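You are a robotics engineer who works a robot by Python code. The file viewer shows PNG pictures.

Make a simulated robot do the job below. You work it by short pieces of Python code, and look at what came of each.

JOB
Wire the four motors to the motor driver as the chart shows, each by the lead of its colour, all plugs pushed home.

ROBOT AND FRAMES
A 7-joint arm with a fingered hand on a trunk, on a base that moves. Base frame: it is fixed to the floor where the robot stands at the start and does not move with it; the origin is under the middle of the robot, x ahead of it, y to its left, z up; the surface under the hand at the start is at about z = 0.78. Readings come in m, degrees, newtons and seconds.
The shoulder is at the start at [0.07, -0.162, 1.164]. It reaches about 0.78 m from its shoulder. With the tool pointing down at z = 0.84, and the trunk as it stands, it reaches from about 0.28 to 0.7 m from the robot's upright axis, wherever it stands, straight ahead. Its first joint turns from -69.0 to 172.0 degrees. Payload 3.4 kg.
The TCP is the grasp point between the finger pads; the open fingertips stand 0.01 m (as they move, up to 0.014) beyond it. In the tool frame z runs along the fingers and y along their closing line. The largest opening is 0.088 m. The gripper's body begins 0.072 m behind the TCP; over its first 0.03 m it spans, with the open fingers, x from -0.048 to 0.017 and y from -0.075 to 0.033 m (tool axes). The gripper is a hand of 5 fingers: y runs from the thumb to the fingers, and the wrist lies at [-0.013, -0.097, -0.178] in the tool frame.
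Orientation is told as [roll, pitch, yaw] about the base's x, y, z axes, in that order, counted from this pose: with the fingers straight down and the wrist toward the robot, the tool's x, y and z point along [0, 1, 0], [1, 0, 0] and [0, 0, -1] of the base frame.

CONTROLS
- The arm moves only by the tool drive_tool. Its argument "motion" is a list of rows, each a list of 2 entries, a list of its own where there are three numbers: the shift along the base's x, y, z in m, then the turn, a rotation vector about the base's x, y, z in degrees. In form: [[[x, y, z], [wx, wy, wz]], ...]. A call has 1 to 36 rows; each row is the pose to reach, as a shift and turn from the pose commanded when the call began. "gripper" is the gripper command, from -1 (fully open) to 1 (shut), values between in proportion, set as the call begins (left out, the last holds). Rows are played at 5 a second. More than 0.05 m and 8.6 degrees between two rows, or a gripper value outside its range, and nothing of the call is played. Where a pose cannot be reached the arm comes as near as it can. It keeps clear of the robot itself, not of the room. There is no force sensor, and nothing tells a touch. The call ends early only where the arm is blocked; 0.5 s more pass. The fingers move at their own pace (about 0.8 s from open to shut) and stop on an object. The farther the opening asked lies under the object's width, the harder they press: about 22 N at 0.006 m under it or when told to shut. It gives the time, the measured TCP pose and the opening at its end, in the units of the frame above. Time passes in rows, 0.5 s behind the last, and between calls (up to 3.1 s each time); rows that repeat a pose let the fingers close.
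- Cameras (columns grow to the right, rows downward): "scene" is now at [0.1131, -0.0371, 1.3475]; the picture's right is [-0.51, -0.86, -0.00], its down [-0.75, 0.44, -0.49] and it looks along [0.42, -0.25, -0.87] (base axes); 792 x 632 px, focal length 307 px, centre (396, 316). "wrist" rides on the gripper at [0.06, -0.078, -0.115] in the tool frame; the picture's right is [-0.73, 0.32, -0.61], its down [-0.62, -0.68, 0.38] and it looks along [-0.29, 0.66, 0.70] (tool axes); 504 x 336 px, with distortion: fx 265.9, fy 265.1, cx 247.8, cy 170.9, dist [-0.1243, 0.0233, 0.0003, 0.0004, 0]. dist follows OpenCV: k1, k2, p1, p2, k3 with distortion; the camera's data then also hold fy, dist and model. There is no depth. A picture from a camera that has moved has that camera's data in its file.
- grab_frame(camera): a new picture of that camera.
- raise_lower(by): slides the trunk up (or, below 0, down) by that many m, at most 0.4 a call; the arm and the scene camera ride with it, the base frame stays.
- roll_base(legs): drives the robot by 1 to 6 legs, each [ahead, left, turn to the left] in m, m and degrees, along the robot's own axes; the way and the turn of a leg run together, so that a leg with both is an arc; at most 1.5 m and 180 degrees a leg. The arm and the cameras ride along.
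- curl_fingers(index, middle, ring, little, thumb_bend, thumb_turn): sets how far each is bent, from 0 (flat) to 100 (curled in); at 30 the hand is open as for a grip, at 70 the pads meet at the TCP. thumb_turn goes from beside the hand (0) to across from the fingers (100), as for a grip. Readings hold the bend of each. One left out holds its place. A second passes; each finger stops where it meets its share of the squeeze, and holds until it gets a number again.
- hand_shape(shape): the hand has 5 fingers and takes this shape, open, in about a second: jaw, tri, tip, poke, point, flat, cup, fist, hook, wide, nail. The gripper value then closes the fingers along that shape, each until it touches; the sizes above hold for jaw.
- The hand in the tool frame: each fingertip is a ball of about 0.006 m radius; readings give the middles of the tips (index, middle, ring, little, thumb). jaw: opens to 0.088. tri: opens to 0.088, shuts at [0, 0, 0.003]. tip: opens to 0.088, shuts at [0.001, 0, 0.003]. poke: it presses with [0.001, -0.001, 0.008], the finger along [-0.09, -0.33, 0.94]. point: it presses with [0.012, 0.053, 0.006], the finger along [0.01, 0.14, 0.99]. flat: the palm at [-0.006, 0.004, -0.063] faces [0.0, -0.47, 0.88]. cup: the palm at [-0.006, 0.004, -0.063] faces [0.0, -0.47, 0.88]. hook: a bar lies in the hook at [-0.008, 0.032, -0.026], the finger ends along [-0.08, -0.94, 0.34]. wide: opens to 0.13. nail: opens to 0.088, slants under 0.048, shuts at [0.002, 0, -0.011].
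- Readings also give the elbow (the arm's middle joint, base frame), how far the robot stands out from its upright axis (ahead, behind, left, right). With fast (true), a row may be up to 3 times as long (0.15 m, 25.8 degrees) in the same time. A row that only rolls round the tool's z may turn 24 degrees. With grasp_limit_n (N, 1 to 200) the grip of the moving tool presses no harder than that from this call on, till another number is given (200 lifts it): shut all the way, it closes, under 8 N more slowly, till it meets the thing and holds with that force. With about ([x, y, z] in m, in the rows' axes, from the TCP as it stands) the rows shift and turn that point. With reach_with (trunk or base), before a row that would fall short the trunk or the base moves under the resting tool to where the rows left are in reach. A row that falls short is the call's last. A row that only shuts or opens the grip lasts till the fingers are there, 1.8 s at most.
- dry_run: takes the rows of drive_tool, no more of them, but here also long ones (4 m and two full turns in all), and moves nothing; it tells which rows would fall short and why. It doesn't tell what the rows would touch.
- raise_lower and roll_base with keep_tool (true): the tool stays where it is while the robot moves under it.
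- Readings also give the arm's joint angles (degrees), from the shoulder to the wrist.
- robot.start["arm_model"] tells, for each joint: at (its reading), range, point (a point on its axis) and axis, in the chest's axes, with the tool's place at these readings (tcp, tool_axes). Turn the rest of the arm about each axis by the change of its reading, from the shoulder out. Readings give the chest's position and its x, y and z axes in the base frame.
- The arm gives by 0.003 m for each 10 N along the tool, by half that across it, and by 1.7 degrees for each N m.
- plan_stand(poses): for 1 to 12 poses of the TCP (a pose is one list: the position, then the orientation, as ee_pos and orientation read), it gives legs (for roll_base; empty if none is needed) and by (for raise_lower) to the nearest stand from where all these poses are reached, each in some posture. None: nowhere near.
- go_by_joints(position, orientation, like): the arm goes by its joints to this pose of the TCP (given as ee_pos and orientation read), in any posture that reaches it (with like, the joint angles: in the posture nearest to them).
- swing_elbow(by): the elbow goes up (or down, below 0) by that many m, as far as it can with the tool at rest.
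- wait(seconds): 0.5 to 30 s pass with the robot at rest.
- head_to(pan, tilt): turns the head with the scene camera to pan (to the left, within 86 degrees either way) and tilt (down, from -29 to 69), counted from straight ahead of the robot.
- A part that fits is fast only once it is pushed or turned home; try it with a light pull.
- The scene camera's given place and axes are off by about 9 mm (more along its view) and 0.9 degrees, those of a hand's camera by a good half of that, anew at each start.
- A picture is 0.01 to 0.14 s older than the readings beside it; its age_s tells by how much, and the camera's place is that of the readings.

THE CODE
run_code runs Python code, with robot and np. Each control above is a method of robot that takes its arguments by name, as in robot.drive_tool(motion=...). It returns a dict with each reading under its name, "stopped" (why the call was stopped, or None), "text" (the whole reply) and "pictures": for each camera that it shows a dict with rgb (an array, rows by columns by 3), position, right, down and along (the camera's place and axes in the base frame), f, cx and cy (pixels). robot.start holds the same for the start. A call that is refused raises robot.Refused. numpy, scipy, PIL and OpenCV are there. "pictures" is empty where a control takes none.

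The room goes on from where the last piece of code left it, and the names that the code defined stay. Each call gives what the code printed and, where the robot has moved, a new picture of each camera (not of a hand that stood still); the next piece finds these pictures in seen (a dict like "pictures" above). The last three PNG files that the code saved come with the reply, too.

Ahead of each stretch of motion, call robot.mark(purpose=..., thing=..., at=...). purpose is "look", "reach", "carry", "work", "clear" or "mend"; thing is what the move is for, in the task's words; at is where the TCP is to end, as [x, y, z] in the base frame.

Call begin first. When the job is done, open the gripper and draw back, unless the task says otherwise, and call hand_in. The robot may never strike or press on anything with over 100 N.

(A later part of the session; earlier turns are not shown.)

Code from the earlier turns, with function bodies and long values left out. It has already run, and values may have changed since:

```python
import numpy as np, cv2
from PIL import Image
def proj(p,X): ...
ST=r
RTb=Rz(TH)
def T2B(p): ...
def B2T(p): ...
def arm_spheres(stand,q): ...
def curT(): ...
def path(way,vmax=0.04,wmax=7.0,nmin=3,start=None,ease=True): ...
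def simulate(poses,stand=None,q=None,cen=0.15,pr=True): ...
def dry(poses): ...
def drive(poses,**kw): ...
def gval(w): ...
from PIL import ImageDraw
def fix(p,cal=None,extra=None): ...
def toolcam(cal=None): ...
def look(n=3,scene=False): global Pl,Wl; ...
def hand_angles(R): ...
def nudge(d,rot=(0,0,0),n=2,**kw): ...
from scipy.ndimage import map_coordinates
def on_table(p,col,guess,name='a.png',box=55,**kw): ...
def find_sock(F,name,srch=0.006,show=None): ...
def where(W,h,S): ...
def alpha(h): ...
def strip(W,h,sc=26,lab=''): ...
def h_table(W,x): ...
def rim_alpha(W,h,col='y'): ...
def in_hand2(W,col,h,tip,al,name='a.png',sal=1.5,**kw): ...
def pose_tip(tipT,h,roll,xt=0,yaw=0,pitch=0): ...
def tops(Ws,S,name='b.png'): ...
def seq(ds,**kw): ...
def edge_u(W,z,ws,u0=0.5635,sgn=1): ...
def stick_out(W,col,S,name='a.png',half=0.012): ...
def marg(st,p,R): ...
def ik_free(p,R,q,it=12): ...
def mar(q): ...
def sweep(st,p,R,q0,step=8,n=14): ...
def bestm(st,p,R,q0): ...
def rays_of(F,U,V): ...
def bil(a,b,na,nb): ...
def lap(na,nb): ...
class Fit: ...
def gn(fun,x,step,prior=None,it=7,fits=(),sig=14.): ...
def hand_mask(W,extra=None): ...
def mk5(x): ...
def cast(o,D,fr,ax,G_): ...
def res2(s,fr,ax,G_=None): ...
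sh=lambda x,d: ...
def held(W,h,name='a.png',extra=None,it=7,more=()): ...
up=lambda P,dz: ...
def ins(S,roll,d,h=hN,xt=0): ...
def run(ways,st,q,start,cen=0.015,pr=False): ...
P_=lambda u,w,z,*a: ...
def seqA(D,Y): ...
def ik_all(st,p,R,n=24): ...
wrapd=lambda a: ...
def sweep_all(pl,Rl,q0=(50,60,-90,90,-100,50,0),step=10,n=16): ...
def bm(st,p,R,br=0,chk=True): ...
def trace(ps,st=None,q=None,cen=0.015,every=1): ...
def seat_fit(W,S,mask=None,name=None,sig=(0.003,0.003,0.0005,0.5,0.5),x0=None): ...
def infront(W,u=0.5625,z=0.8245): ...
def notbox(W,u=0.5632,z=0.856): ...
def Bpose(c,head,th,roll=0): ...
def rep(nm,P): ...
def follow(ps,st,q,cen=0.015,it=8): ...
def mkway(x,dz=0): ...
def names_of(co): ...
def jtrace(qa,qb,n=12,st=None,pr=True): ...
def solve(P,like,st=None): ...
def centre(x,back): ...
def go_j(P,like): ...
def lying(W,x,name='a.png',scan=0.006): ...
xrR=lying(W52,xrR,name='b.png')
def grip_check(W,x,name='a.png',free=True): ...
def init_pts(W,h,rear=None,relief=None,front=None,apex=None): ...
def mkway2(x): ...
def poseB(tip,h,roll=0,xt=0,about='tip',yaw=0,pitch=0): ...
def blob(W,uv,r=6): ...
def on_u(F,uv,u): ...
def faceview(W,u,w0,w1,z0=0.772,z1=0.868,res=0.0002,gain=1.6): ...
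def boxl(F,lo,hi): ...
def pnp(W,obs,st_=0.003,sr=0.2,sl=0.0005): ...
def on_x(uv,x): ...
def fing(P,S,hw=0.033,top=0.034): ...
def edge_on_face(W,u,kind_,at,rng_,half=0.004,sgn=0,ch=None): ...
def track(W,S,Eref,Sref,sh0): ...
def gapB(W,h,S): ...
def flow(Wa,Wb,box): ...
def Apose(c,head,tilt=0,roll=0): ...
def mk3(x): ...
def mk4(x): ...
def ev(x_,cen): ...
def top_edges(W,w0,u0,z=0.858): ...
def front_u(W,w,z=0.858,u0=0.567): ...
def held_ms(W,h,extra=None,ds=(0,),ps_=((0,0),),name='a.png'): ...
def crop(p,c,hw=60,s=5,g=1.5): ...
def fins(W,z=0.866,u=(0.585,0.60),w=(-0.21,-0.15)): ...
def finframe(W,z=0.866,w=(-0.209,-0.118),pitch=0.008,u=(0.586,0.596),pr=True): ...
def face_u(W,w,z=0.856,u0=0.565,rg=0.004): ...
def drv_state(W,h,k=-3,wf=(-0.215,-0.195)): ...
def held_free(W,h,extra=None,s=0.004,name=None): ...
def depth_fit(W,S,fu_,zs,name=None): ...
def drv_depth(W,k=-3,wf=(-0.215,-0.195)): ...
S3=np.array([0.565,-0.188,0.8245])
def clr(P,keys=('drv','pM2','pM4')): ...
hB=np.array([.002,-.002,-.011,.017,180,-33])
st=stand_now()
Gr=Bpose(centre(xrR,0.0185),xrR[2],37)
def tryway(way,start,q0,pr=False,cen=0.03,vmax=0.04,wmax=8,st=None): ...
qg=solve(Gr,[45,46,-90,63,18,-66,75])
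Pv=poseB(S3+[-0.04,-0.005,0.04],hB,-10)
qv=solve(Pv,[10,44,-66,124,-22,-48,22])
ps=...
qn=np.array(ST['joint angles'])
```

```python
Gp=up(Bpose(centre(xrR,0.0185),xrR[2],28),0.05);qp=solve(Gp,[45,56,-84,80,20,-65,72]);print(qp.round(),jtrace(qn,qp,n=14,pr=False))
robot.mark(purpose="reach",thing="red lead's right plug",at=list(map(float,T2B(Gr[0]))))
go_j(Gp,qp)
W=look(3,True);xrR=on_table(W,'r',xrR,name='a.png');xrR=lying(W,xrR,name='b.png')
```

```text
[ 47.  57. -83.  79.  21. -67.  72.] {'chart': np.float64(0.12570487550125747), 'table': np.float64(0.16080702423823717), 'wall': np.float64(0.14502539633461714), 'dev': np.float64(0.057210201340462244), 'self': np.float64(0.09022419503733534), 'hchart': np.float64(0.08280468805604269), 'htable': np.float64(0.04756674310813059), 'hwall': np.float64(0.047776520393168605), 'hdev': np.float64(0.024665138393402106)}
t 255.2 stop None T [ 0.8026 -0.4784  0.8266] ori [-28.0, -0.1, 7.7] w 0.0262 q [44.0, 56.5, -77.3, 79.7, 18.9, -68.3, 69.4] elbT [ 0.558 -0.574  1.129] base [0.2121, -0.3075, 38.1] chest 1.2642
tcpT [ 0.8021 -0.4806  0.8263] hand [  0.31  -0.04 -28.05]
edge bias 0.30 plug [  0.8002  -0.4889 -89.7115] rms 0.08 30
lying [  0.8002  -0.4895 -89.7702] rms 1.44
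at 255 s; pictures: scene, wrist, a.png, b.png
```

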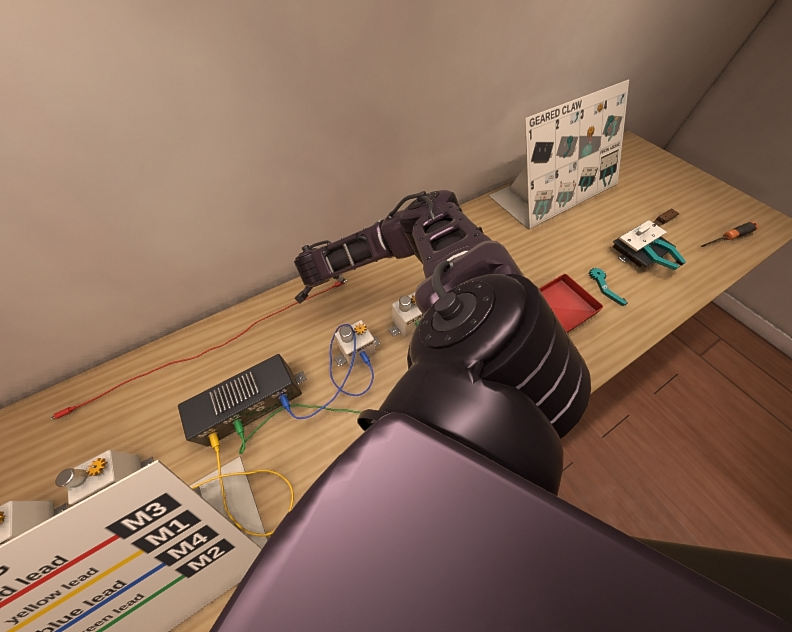

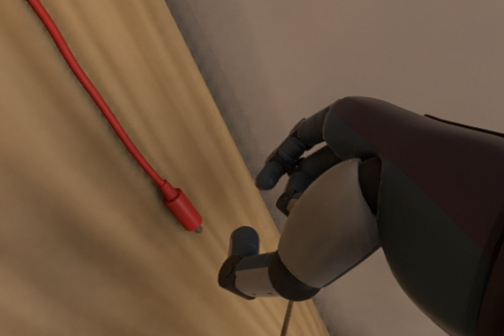

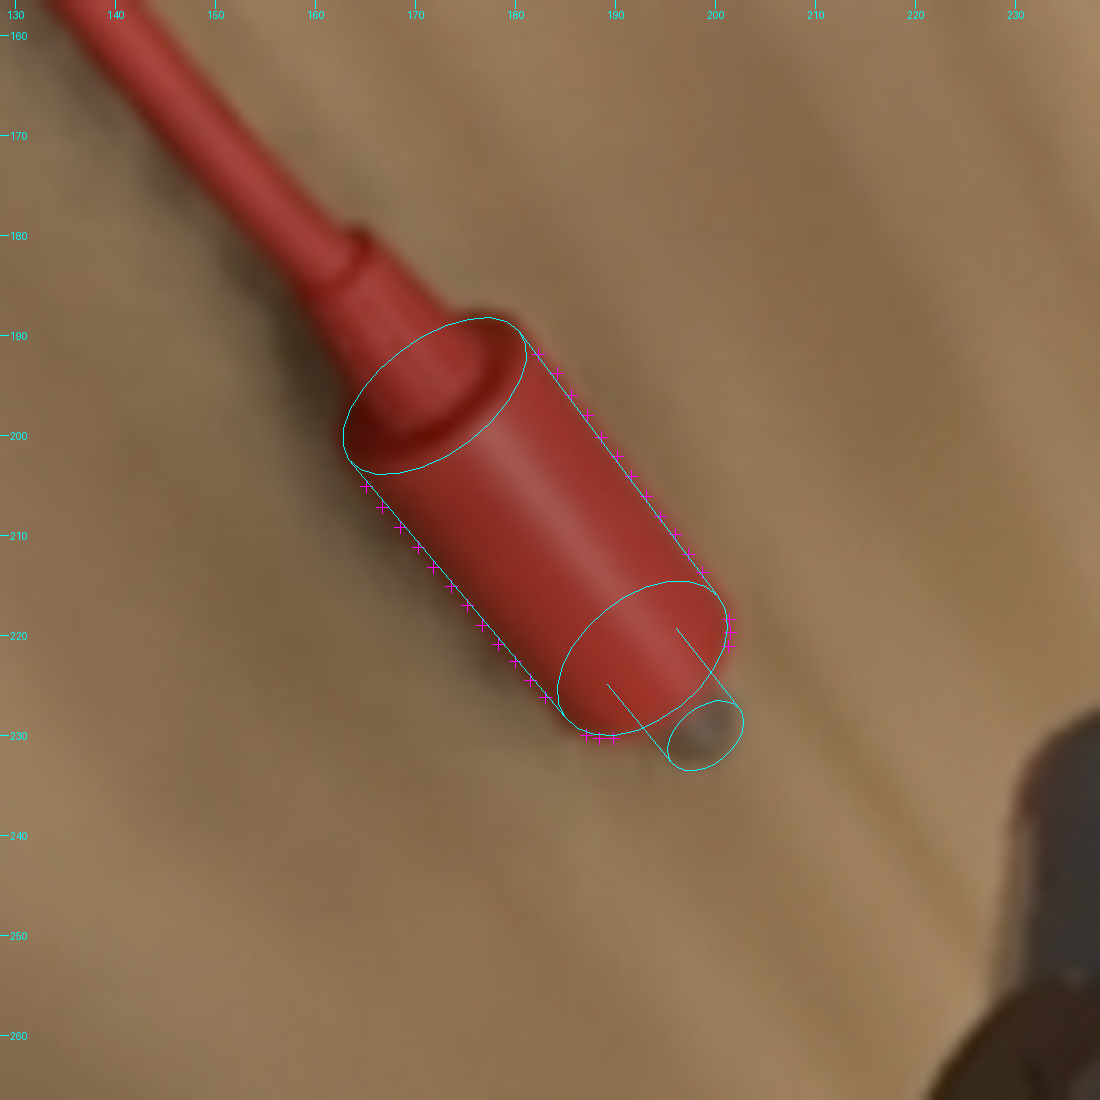

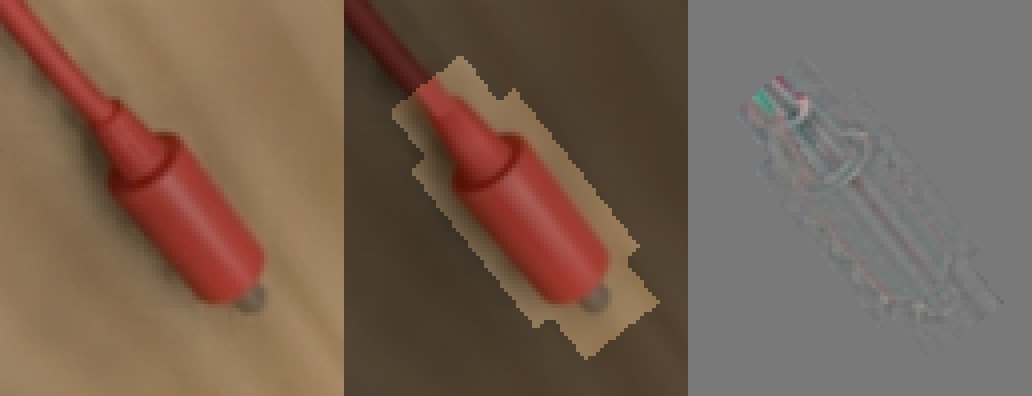

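```python
Gr=Bpose(centre(xrR,0.020),xrR[2],38)
ps=path([up(Bpose(centre(xrR,0.020),xrR[2],35),0.02),up(Gr,0.001)],vmax=0.02,nmin=4);simulate(ps,cen=0.03);drive(ps,gripper=gval(0.023))
W=look(3);xrR=grip_check(W,xrR);print(ST['fingertips'])
```

```text
sim n 5 err 0.0000 marg 11 {'a_chart': 0.317, 'a_table': 0.098, 'a_wall': 0.145, 'a_dev': 0.019, 'a_self': 0.086, 'h_chart': 0.33, 'h_table': -0.002, 'h_wall': 0.057, 'h_dev': 0.029} q [ 43.  45. -81.  63.  13. -69.  69.]
t 256.5 stop None T [ 0.8032 -0.4754  0.7806] ori [-38.0, 0.4, 7.7] w 0.0227 q [42.8, 44.6, -80.2, 63.0, 13.4, -69.5, 67.5] elbT [ 0.559 -0.522  1.093] base [0.2121, -0.3075, 38.1] chest 1.2642
tcpT [ 0.8015 -0.477   0.7814] hand [  0.54   0.64 -38.09]
lying [  0.8018  -0.492  -89.5529] rms 1.72
axis - mid of tips (T mm) [-0. -0. -3.] front dist 23.1 skew 0.3
free [  0.8003  -0.49     0.7869 -89.7768   0.0698]
axis - mid of tips (T mm) [-1.4 -0.  -2.1] front dist 21.1 skew 0.1
[[0.0022, 0.0179, -0.0106], [-0.0072, -0.003, -0.0394], [-0.0213, -0.0059, -0.0464], [-0.0298, -0.0068, -0.0519], [0.0012, -0.0177, -0.0112]]
at 256 s; pictures: scene, wrist, a.png
```

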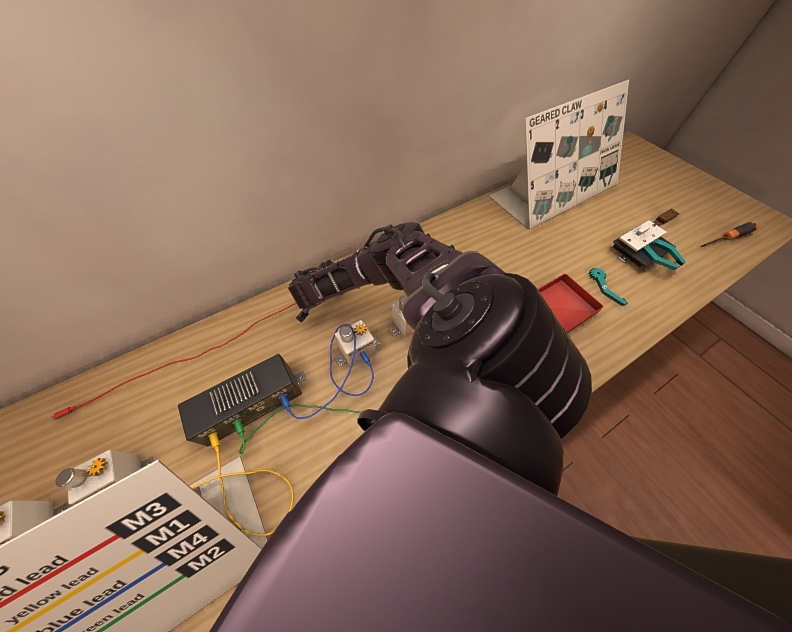

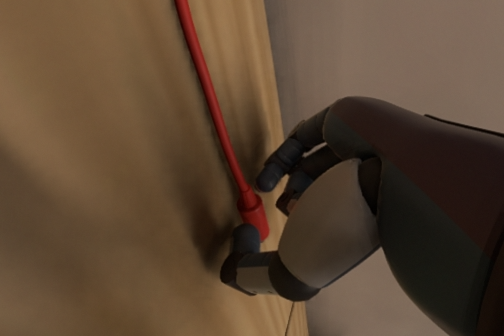

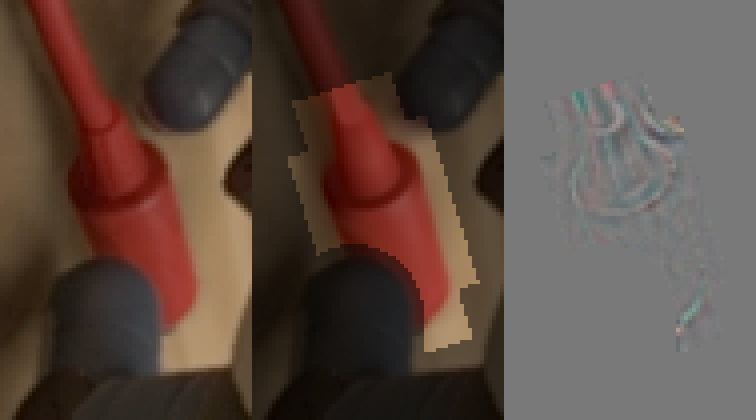

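```python
seq([(-0.5,-0.8,-2.0),(-0.5,-0.8,-2.0),(-0.5,-0.8,-2.0),(-0.5,-0.8,-2.0)],gripper=1.0,grasp_limit_n=5)
print(ST['fingertips'])
if ST['gripper_width']>0.0095:seq([(0,0,0)],gripper=1.0)
robot.mark(purpose="carry",thing="red lead's right plug",at=list(map(float,T2B(Pv[0]))))
nudge([0,0,0.024],n=3)
W=look(3);print(ST['fingertips'])
Image.fromarray(crop(W,(250,205),55,9)).save('b.png')
hr=held_ms(W,[0.003,-0.002,-0.011,0.018,180,-36],ds=(0,-0.002),ps_=((0,0),(0,5),(0,-5),(4,0)),name='a.png')
```

```text
t 257.7 stop None T [ 0.8021 -0.4758  0.7797] ori [-38.0, 0.1, 7.5] w 0.0095 q [43.7, 44.8, -82.4, 62.9, 14.2, -69.1, 68.7] elbT [ 0.559 -0.523  1.093] base [0.2121, -0.3075, 38.1] chest 1.2638
[[0.0032, 0.0087, -0.0111], [-0.0069, -0.0035, -0.0425], [-0.0213, -0.0053, -0.0488], [-0.0301, -0.0069, -0.0537], [0.0017, -0.0128, -0.0121]]
t 258.8 stop None T [ 0.802  -0.4762  0.8036] ori [-38.0, 0.3, 7.7] w 0.0081 q [44.9, 48.1, -81.5, 69.8, 15.1, -73.0, 67.4] elbT [ 0.562 -0.535  1.106] base [0.2121, -0.3075, 38.1] chest 1.2638
tcpT [ 0.8017 -0.477   0.8025] hand [  0.45   0.43 -37.95]
[[0.003, 0.0094, -0.0096], [-0.0069, -0.0029, -0.0451], [-0.021, -0.0045, -0.0522], [-0.0303, -0.0068, -0.0567], [0.0017, -0.0128, -0.0121]]
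  152.6 [  2.4  -1.3 -10.1  19. ] [179.8 -36.5]
  155.4 [  2.4  -1.2 -10.   19.1] [179.9 -36.1]
  153.7 [  2.3  -1.7 -10.4  18.6] [179.6 -36.7]
  154.3 [  2.4  -1.3 -10.1  18.9] [179.9 -36.5]
  191.6 [ 2.3 -0.5 -9.3 19. ] [182.2 -34.5]
  254.8 [ 2.3 -0.4 -8.7 17.2] [188.3 -28.9]
  173.3 [ 2.4 -0.8 -9.7 19.2] [182.7 -35.5]
  206.2 [ 2.4  0.  -9.  19.2] [185.3 -34. ]
at 259 s; pictures: scene, wrist, b.png, a.png
```

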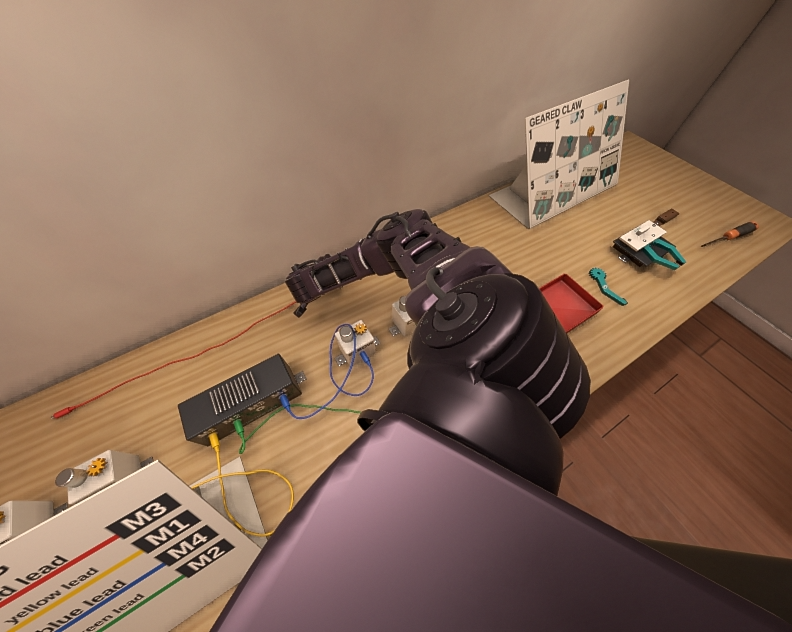

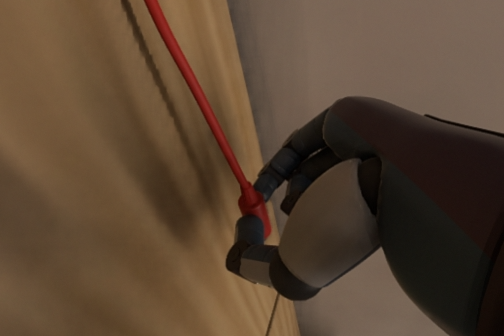

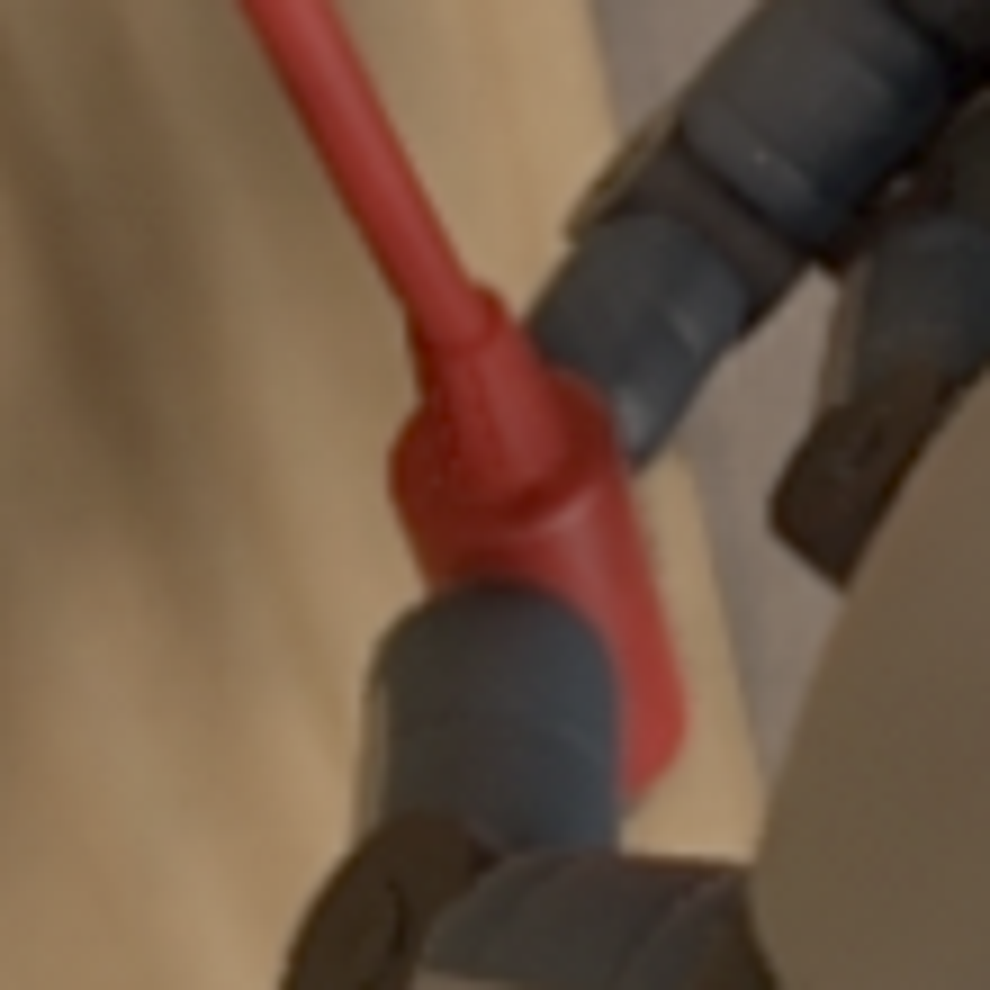

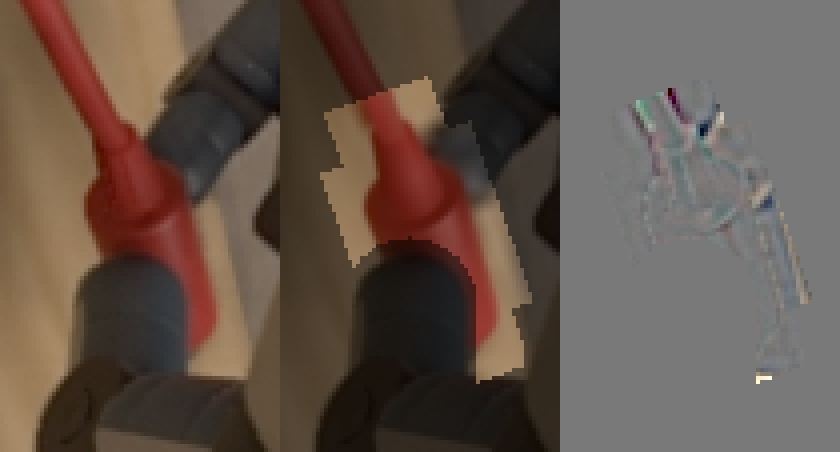

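```python
I=Image.fromarray(W['rgb']).resize((1008,672));D=ImageDraw.Draw(I);tc=toolcam()
for d in ((-35,-30,50),(-40,-5,40),(-30,-15,30),(-25,0,25),(-25,-10,18),(-20,0,15),(-30,0,20),(-15,0,10),(-10,0,0),(0,0,0)):
    Pp=poseB(S3+np.array(d)/1000,hr,-8);uv=proj(tc,Pp[1].T@(S3-Pp[0]))*2;D.ellipse([uv[0]-6,uv[1]-6,uv[0]+6,uv[1]+6],outline=(0,255,255));D.text((uv[0]-90,uv[1]-5),str(d),fill=(255,255,255));print(d,clr(Pp),(uv/2).round())
I.save('a.png')
```

```text
(-35, -30, 50) {'drv': 59, 'pM2': 63, 'pM4': 45, 'tab': 87, 'ch': 90} [216. 226.]
(-40, -5, 40) {'drv': 62, 'pM2': 45, 'pM4': 40, 'tab': 77, 'ch': 71} [221. 259.]
(-30, -15, 30) {'drv': 51, 'pM2': 39, 'pM4': 25, 'tab': 67, 'ch': 87} [233. 241.]
(-25, 0, 25) {'drv': 46, 'pM2': 24, 'pM4': 21, 'tab': 62, 'ch': 82} [233. 256.]
(-25, -10, 18) {'drv': 43, 'pM2': 27, 'pM4': 13, 'tab': 55, 'ch': 91} [246. 244.]
(-20, 0, 15) {'drv': 37, 'pM2': 15, 'pM4': 11, 'tab': 52, 'ch': 90} [246. 253.]
(-30, 0, 20) {'drv': 48, 'pM2': 23, 'pM4': 21, 'tab': 57, 'ch': 81} [242. 260.]
(-15, 0, 10) {'drv': 30, 'pM2': 11, 'pM4': 6, 'tab': 47, 'ch': 96} [252. 250.]
(-10, 0, 0) {'drv': 20, 'pM2': 9, 'pM4': 3, 'tab': 37, 'ch': 104} [266. 247.]
(0, 0, 0) {'drv': 12, 'pM2': 9, 'pM4': 3, 'tab': 37, 'ch': 111} [263. 238.]
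at 259 s; pictures: a.png
```

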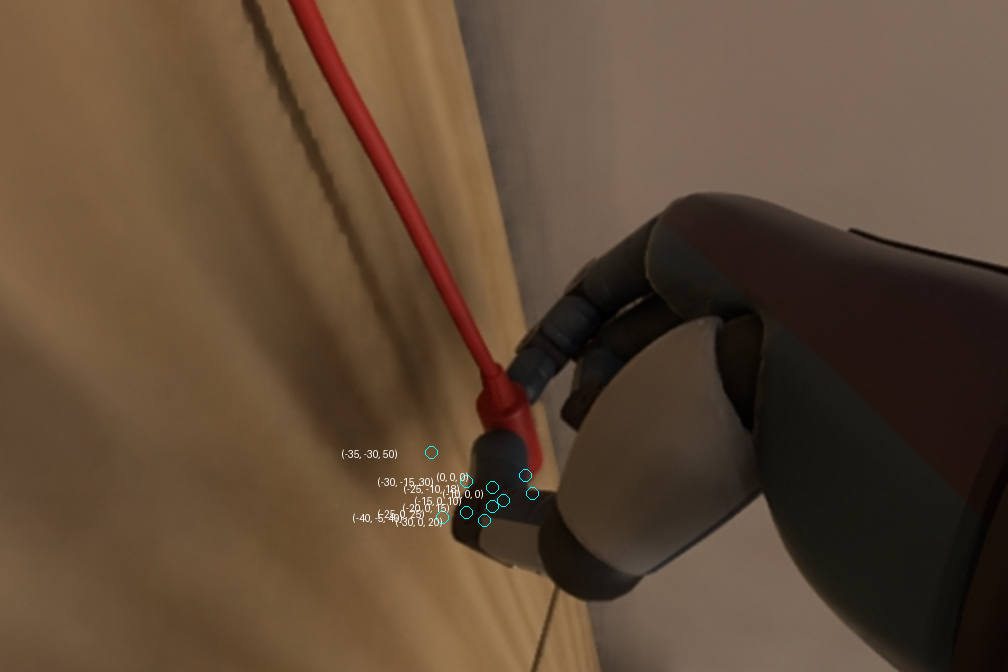

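```python
Pv=poseB(S3+[-0.035,-0.016,0.046],hr,-8);print(Pv[0],hand_angles(Pv[1]))
way=[P_(0.79,-0.42,0.865,12,4,-30),P_(0.72,-0.30,0.915,42,-8,-32),P_(0.62,-0.225,0.92,66,-20,-37),P_(0.535,-0.20,0.90,78,-17,-37),Pv]
ps=path(way,vmax=0.036,wmax=7);q=trace(ps,cen=0.03,every=2);t=dry(ps)
```

```text
[ 0.5104 -0.2018  0.864 ] [ 83.949   -9.9096 -36.0306]
0 [ 0.801 -0.466  0.817] [46, 51, -81, 75, 17, -73, 66] m8 e0.000 arm ch306 dev46 self95 | hand ch316 dev56 tab35 wall59
2 [ 0.79  -0.421  0.864] [51, 56, -81, 90, 22, -74, 60] m7 e0.000 arm ch281 dev96 self103 | hand ch291 dev72 tab82 wall72
4 [ 0.77  -0.373  0.892] [52, 58, -83, 102, 15, -75, 60] m6 e0.000 arm ch237 dev113 self105 | hand ch247 dev78 tab111 wall101
6 [ 0.738 -0.323  0.911] [52, 57, -85, 112, 6, -77, 60] m4 e0.000 arm ch195 dev128 self104 | hand ch205 dev78 tab132 wall137
8 [ 0.7   -0.28   0.917] [48, 55, -86, 119, -5, -76, 59] m5 e0.000 arm ch166 dev127 self101 | hand ch171 dev70 tab135 wall180
10 [ 0.65  -0.241  0.92 ] [41, 52, -86, 125, -20, -75, 57] m6 e0.000 arm ch149 dev123 self97 | hand ch145 dev57 tab134 wall236
12 [ 0.589 -0.213  0.917] [33, 48, -86, 129, -30, -74, 50] m7 e0.000 arm ch147 dev129 self70 | hand ch116 dev51 tab130 wall298
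14 [ 0.532 -0.2    0.898] [26, 45, -85, 131, -34, -70, 42] m11 e0.000 arm ch152 dev121 self37 | hand ch80 dev56 tab113 wall354
16 [ 0.512 -0.201  0.871] [25, 45, -86, 129, -28, -63, 34] m15 e0.000 arm ch155 dev122 self40 | hand ch78 dev46 tab90 wall373
17 [ 0.51  -0.202  0.864] [24, 46, -85, 128, -27, -61, 32] m16 e0.000 arm ch155 dev122 self44 | hand ch81 dev41 tab84 wall375
dry: every row is in reach
at 259 s; pictures: scene, wrist
```

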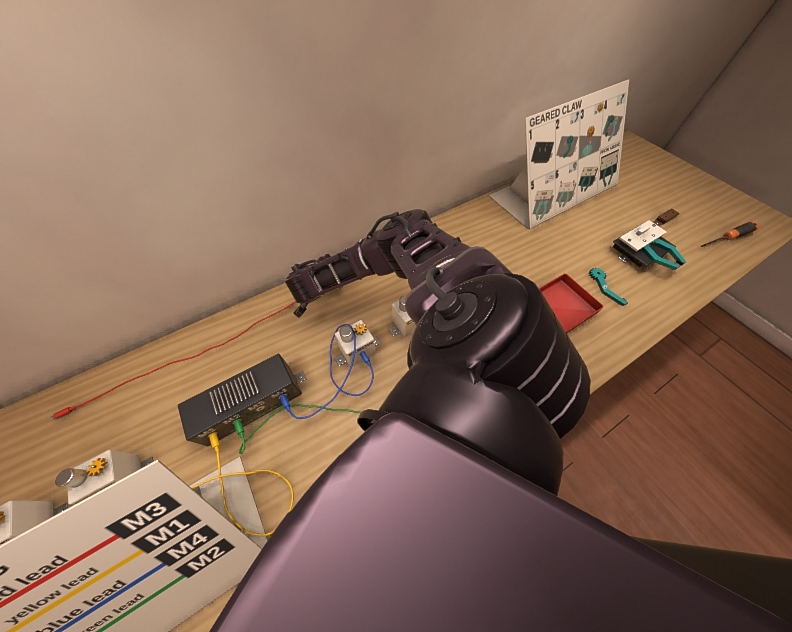

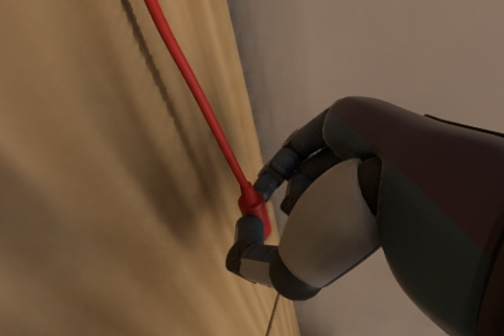

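```python
drive(ps,gripper=1.0,grasp_limit_n=11)
W=look(4,True);print(ST['fingertips']);W7=W
hr2=held_ms(W,hr,ds=(0,),ps_=((0,0),(0,5),(0,-5),(4,0),(-4,0)),name='a.png')
where(W,hr2,S3)
Image.fromarray(faceview(W,0.565,-0.275,-0.075,res=0.00015)).save('b.png')
Image.fromarray(W['rgb']).resize((1512,1008),Image.LANCZOS).save('c.png')
```

```text
t 262.9 stop None T [ 0.511  -0.2033  0.8649] ori [-36.6, -8.4, 97.3] w 0.0068 q [28.5, 46.2, -89.9, 127.9, -27.2, -61.9, 34.9] elbT [ 0.514 -0.556  1.058] base [0.2121, -0.3075, 38.1] chest 1.2649
tcpT [ 0.5099 -0.2044  0.8655] hand [ 83.82 -10.27 -36.1 ]
[[0.0027, 0.0089, -0.0103], [-0.007, -0.0026, -0.0476], [-0.0204, -0.004, -0.0539], [-0.031, -0.0049, -0.0582], [0.0018, -0.0132, -0.011]]
  334.4 [  2.3  -1.8 -10.1  19.4] [177.8 -31.5]
  221.6 [  2.3  -2.6 -10.   17.6] [179.  -28.2]
  426.0 [  2.3  -1.  -10.   20.4] [179.8 -40.2]
  354.9 [ 2.3 -1.1 -9.8 19.8] [179.9 -31.9]
  289.5 [  2.3  -2.6 -10.3  18.8] [175.8 -30.7]
tip-S mm [-37.1 -20.   51. ] yaw -0.4 pitch 8.3
at 265 s; pictures: scene, wrist, a.png, b.png, c.png
```

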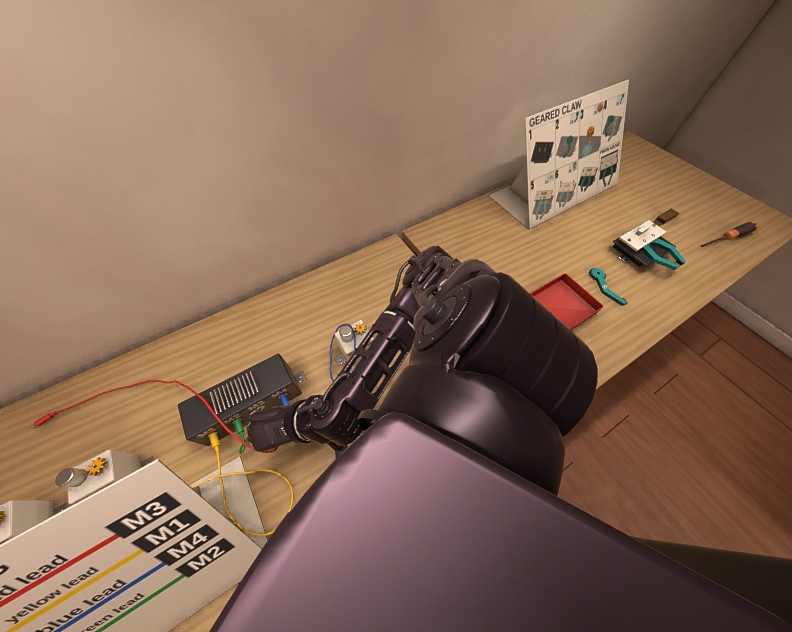

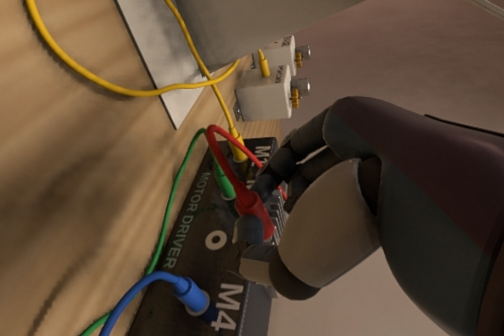

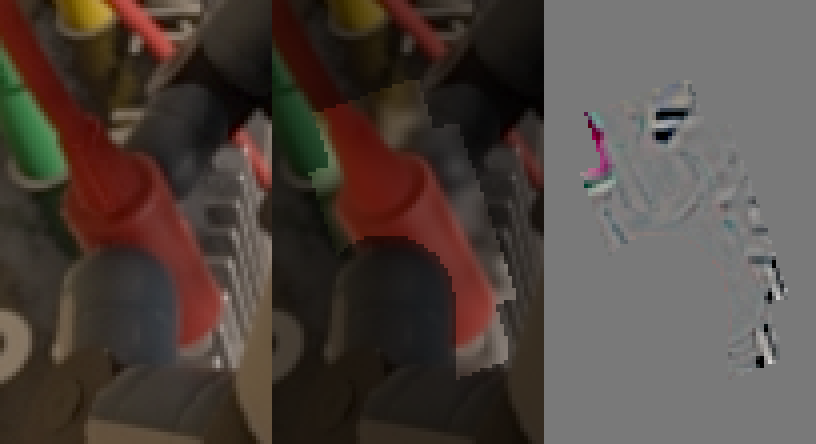

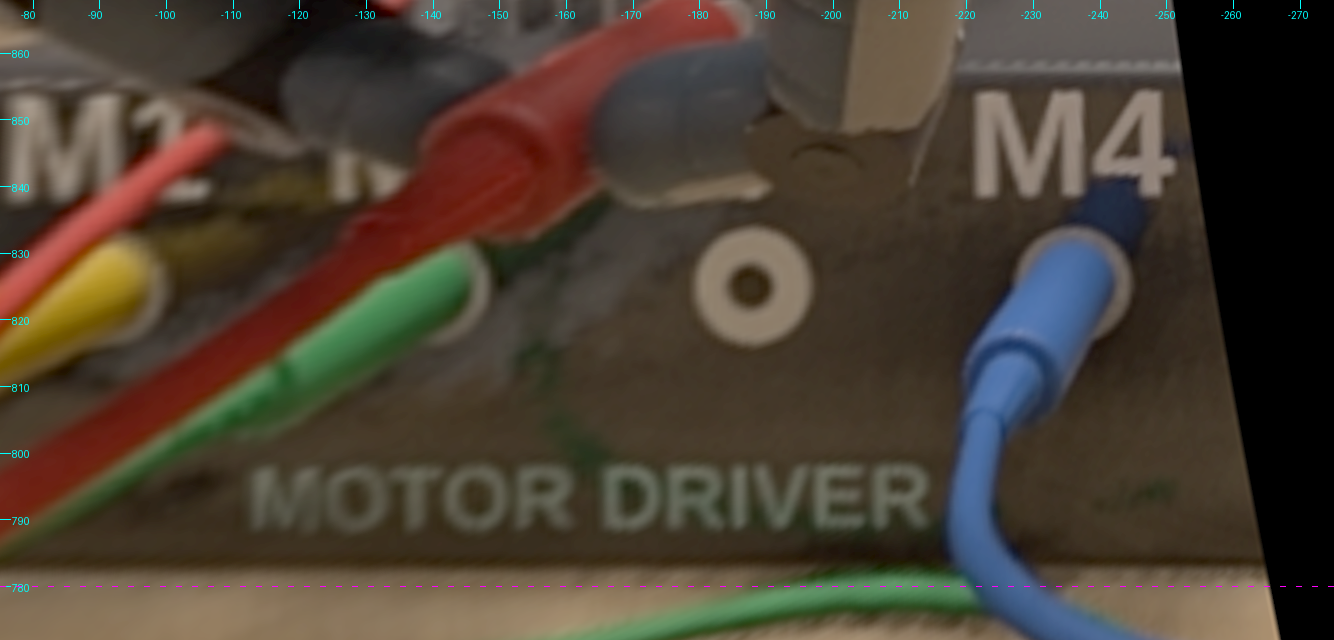

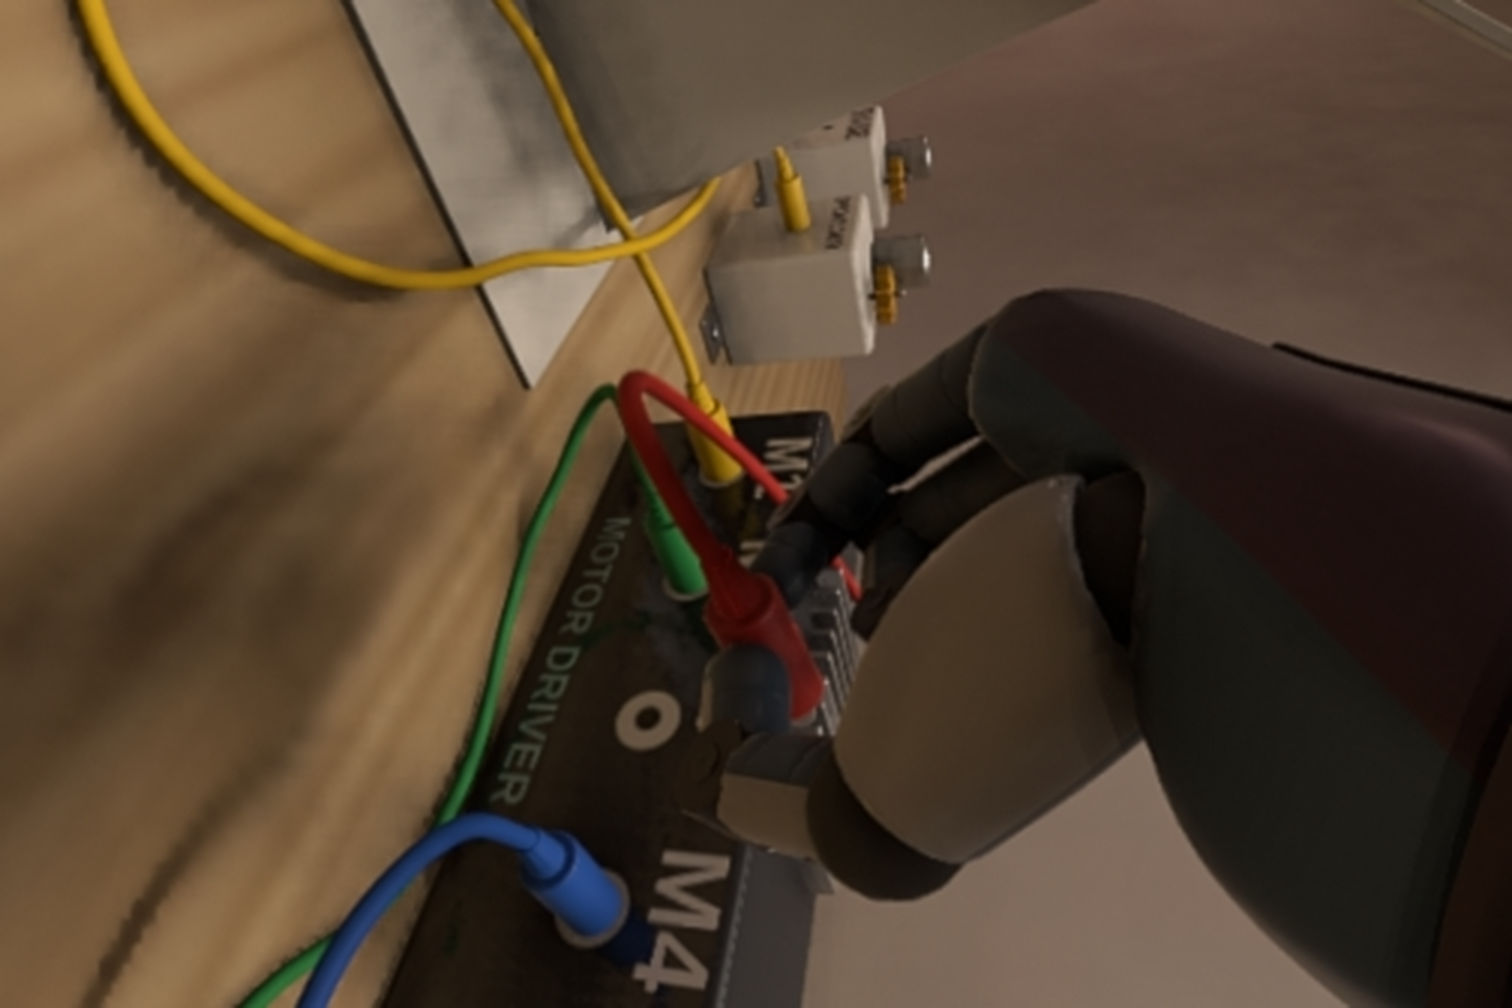

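```python
hr2=held_ms(W,hr2,ds=(0,),ps_=((0,0),(0,3),(2,2),(-2,0)),name='a.png');hf=held_free(W,hr2)
uv,mv,X=find_sock(fix(W),'M3');print(uv,mv,X)
def faceimg(W,u,w0,w1,z0,z1,res=0.0003):
    F=fix(W);Wg,Zg=np.meshgrid(np.arange(w1,w0,-res),np.arange(z1,z0,-res));uv=proj(F,np.stack([0*Wg+u,Wg,Zg],-1)@RTb.T)
    return map_coordinates(W['rgb'].astype(float).mean(2),[uv[...,1],uv[...,0]],order=3),Wg,Zg,uv
print(B2T(fix(W)['position']))
```

```text
269.1 [  2.2  -2.9 -10.3  17.3] [178.5 -28.3]
  269.1 [  2.2  -2.9 -10.4  17.2] [178.4 -28.4]
  269.2 [  2.2  -2.8 -10.2  17.3] [178.6 -28.3]
  269.2 [  2.2  -2.8 -10.3  17.4] [178.5 -28.3]
  free [  2.3  -3.5 -10.9  16.9] [178.4 -28.7] sd [0.2 0.3 0.3 0.4] [0.5 0.4] mid [  2.3  -2.2 -10.6] rms 2.29
[215.4969 239.2099] 0.991602897644043 [ 0.5638 -0.1884  0.8257]
[ 0.3997 -0.2863  0.9084]
at 265 s; pictures: a.png
```

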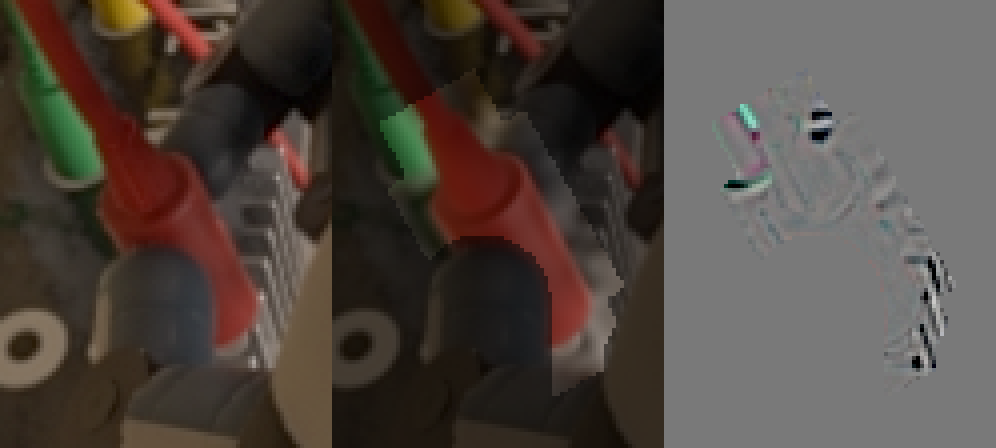

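```python
S3f=np.array([0.5645,-0.188,0.8253])
for rl in (-4,-8,-12):
    print(rl,[clr(poseB(S3f+[d,0,0],hr2,rl,xt,about='pinch',pitch=2)) for d,xt in ((-0.008,0),(0.003,0),(0.004,10),(0.0085,20))])
way=[poseB(S3f+[-0.024,-0.003,0.016],hr2,-8,pitch=4),poseB(S3f+[-0.008,0,0],hr2,-8,pitch=2)]
ps=path(way,vmax=0.018,nmin=5);print([min(clr(P_i).values()) for P_i in ps]);simulate(ps,cen=0.03)
```

```text
-4 [{'drv': 11, 'pM2': 8, 'pM4': 5, 'tab': 37, 'ch': 107}, {'drv': 5, 'pM2': 8, 'pM4': 5, 'tab': 37, 'ch': 115}, {'drv': 10, 'pM2': 5, 'pM4': 5, 'tab': 37, 'ch': 112}, {'drv': 11, 'pM2': 2, 'pM4': 5, 'tab': 37, 'ch': 111}]
-8 [{'drv': 12, 'pM2': 8, 'pM4': 4, 'tab': 37, 'ch': 108}, {'drv': 5, 'pM2': 8, 'pM4': 4, 'tab': 37, 'ch': 116}, {'drv': 10, 'pM2': 8, 'pM4': 4, 'tab': 37, 'ch': 113}, {'drv': 11, 'pM2': 5, 'pM4': 5, 'tab': 36, 'ch': 114}]
-12 [{'drv': 12, 'pM2': 8, 'pM4': 4, 'tab': 35, 'ch': 109}, {'drv': 5, 'pM2': 8, 'pM4': 4, 'tab': 35, 'ch': 118}, {'drv': 10, 'pM2': 8, 'pM4': 4, 'tab': 35, 'ch': 114}, {'drv': 11, 'pM2': 8, 'pM4': 2, 'tab': 32, 'ch': 115}]
[37, 26, 16, 8, 4, 4]
sim n 6 err 0.0000 marg 18 {'a_chart': 0.138, 'a_table': 0.132, 'a_wall': 0.332, 'a_dev': 0.093, 'a_self': 0.05, 'h_chart': 0.081, 'h_table': 0.038, 'h_wall': 0.341, 'h_dev': 0.004} q [ 26.  43. -82. 114. -20. -48.  35.]
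at 265 s; pictures: none, as the robot has not moved
```

```python
drive(ps);cmd=ps[-1]
W=look(4);W8=W;print(ST['fingertips'],'short',(cmd[0]-curT()[0])*1000)
hr3=held_ms(W,hr2,ps_=((0,0),(0,3),(0,-3),(3,0)),name='a.png');hf=held_free(W,hr3)
where(W,hr3,S3f);where(W,hf,S3f)
Image.fromarray(faceview(W,0.5645,-0.275,-0.075,res=0.00015)).save('b.png')
Image.fromarray(W['rgb']).resize((1512,1008),Image.LANCZOS).save('c.png')
```

```text
t 266.6 stop None T [ 0.5382 -0.1793  0.8178] ori [-30.2, -8.0, 96.2] w 0.0068 q [30.6, 42.5, -87.7, 113.7, -20.5, -49.3, 38.8] elbT [ 0.522 -0.534  1.051] base [0.2121, -0.3075, 38.1] chest 1.2649
tcpT [ 0.5391 -0.181   0.8163] hand [ 84.3   -9.38 -29.89]
[[0.0027, 0.0089, -0.0103], [-0.007, -0.0026, -0.0476], [-0.0204, -0.004, -0.0539], [-0.031, -0.0049, -0.0582], [0.0018, -0.0132, -0.011]] short [-1.1907 -3.2274  0.8152]
  118.0 [  2.3  -2.7 -10.1  17.3] [178.2 -29.7]
  118.3 [  2.3  -2.7 -10.   17.4] [178.3 -29.6]
  118.1 [  2.3  -2.8 -10.1  17.2] [178.2 -29.7]
  117.9 [  2.3  -2.7 -10.1  17.3] [178.2 -29.7]
  free [  2.2  -3.8 -11.   16.4] [177.2 -30.6] sd [0.2 0.5 0.5 0.5] [0.9 0.6] mid [  2.3  -2.2 -10.6] rms 1.67
tip-S mm [-6.7  3.6 -1.6] yaw 0.5 pitch 0.7
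tip-S mm [-8.   2.8 -1.3] yaw 1.4 pitch -0.0
at 267 s; pictures: scene, wrist, a.png, b.png, c.png
```

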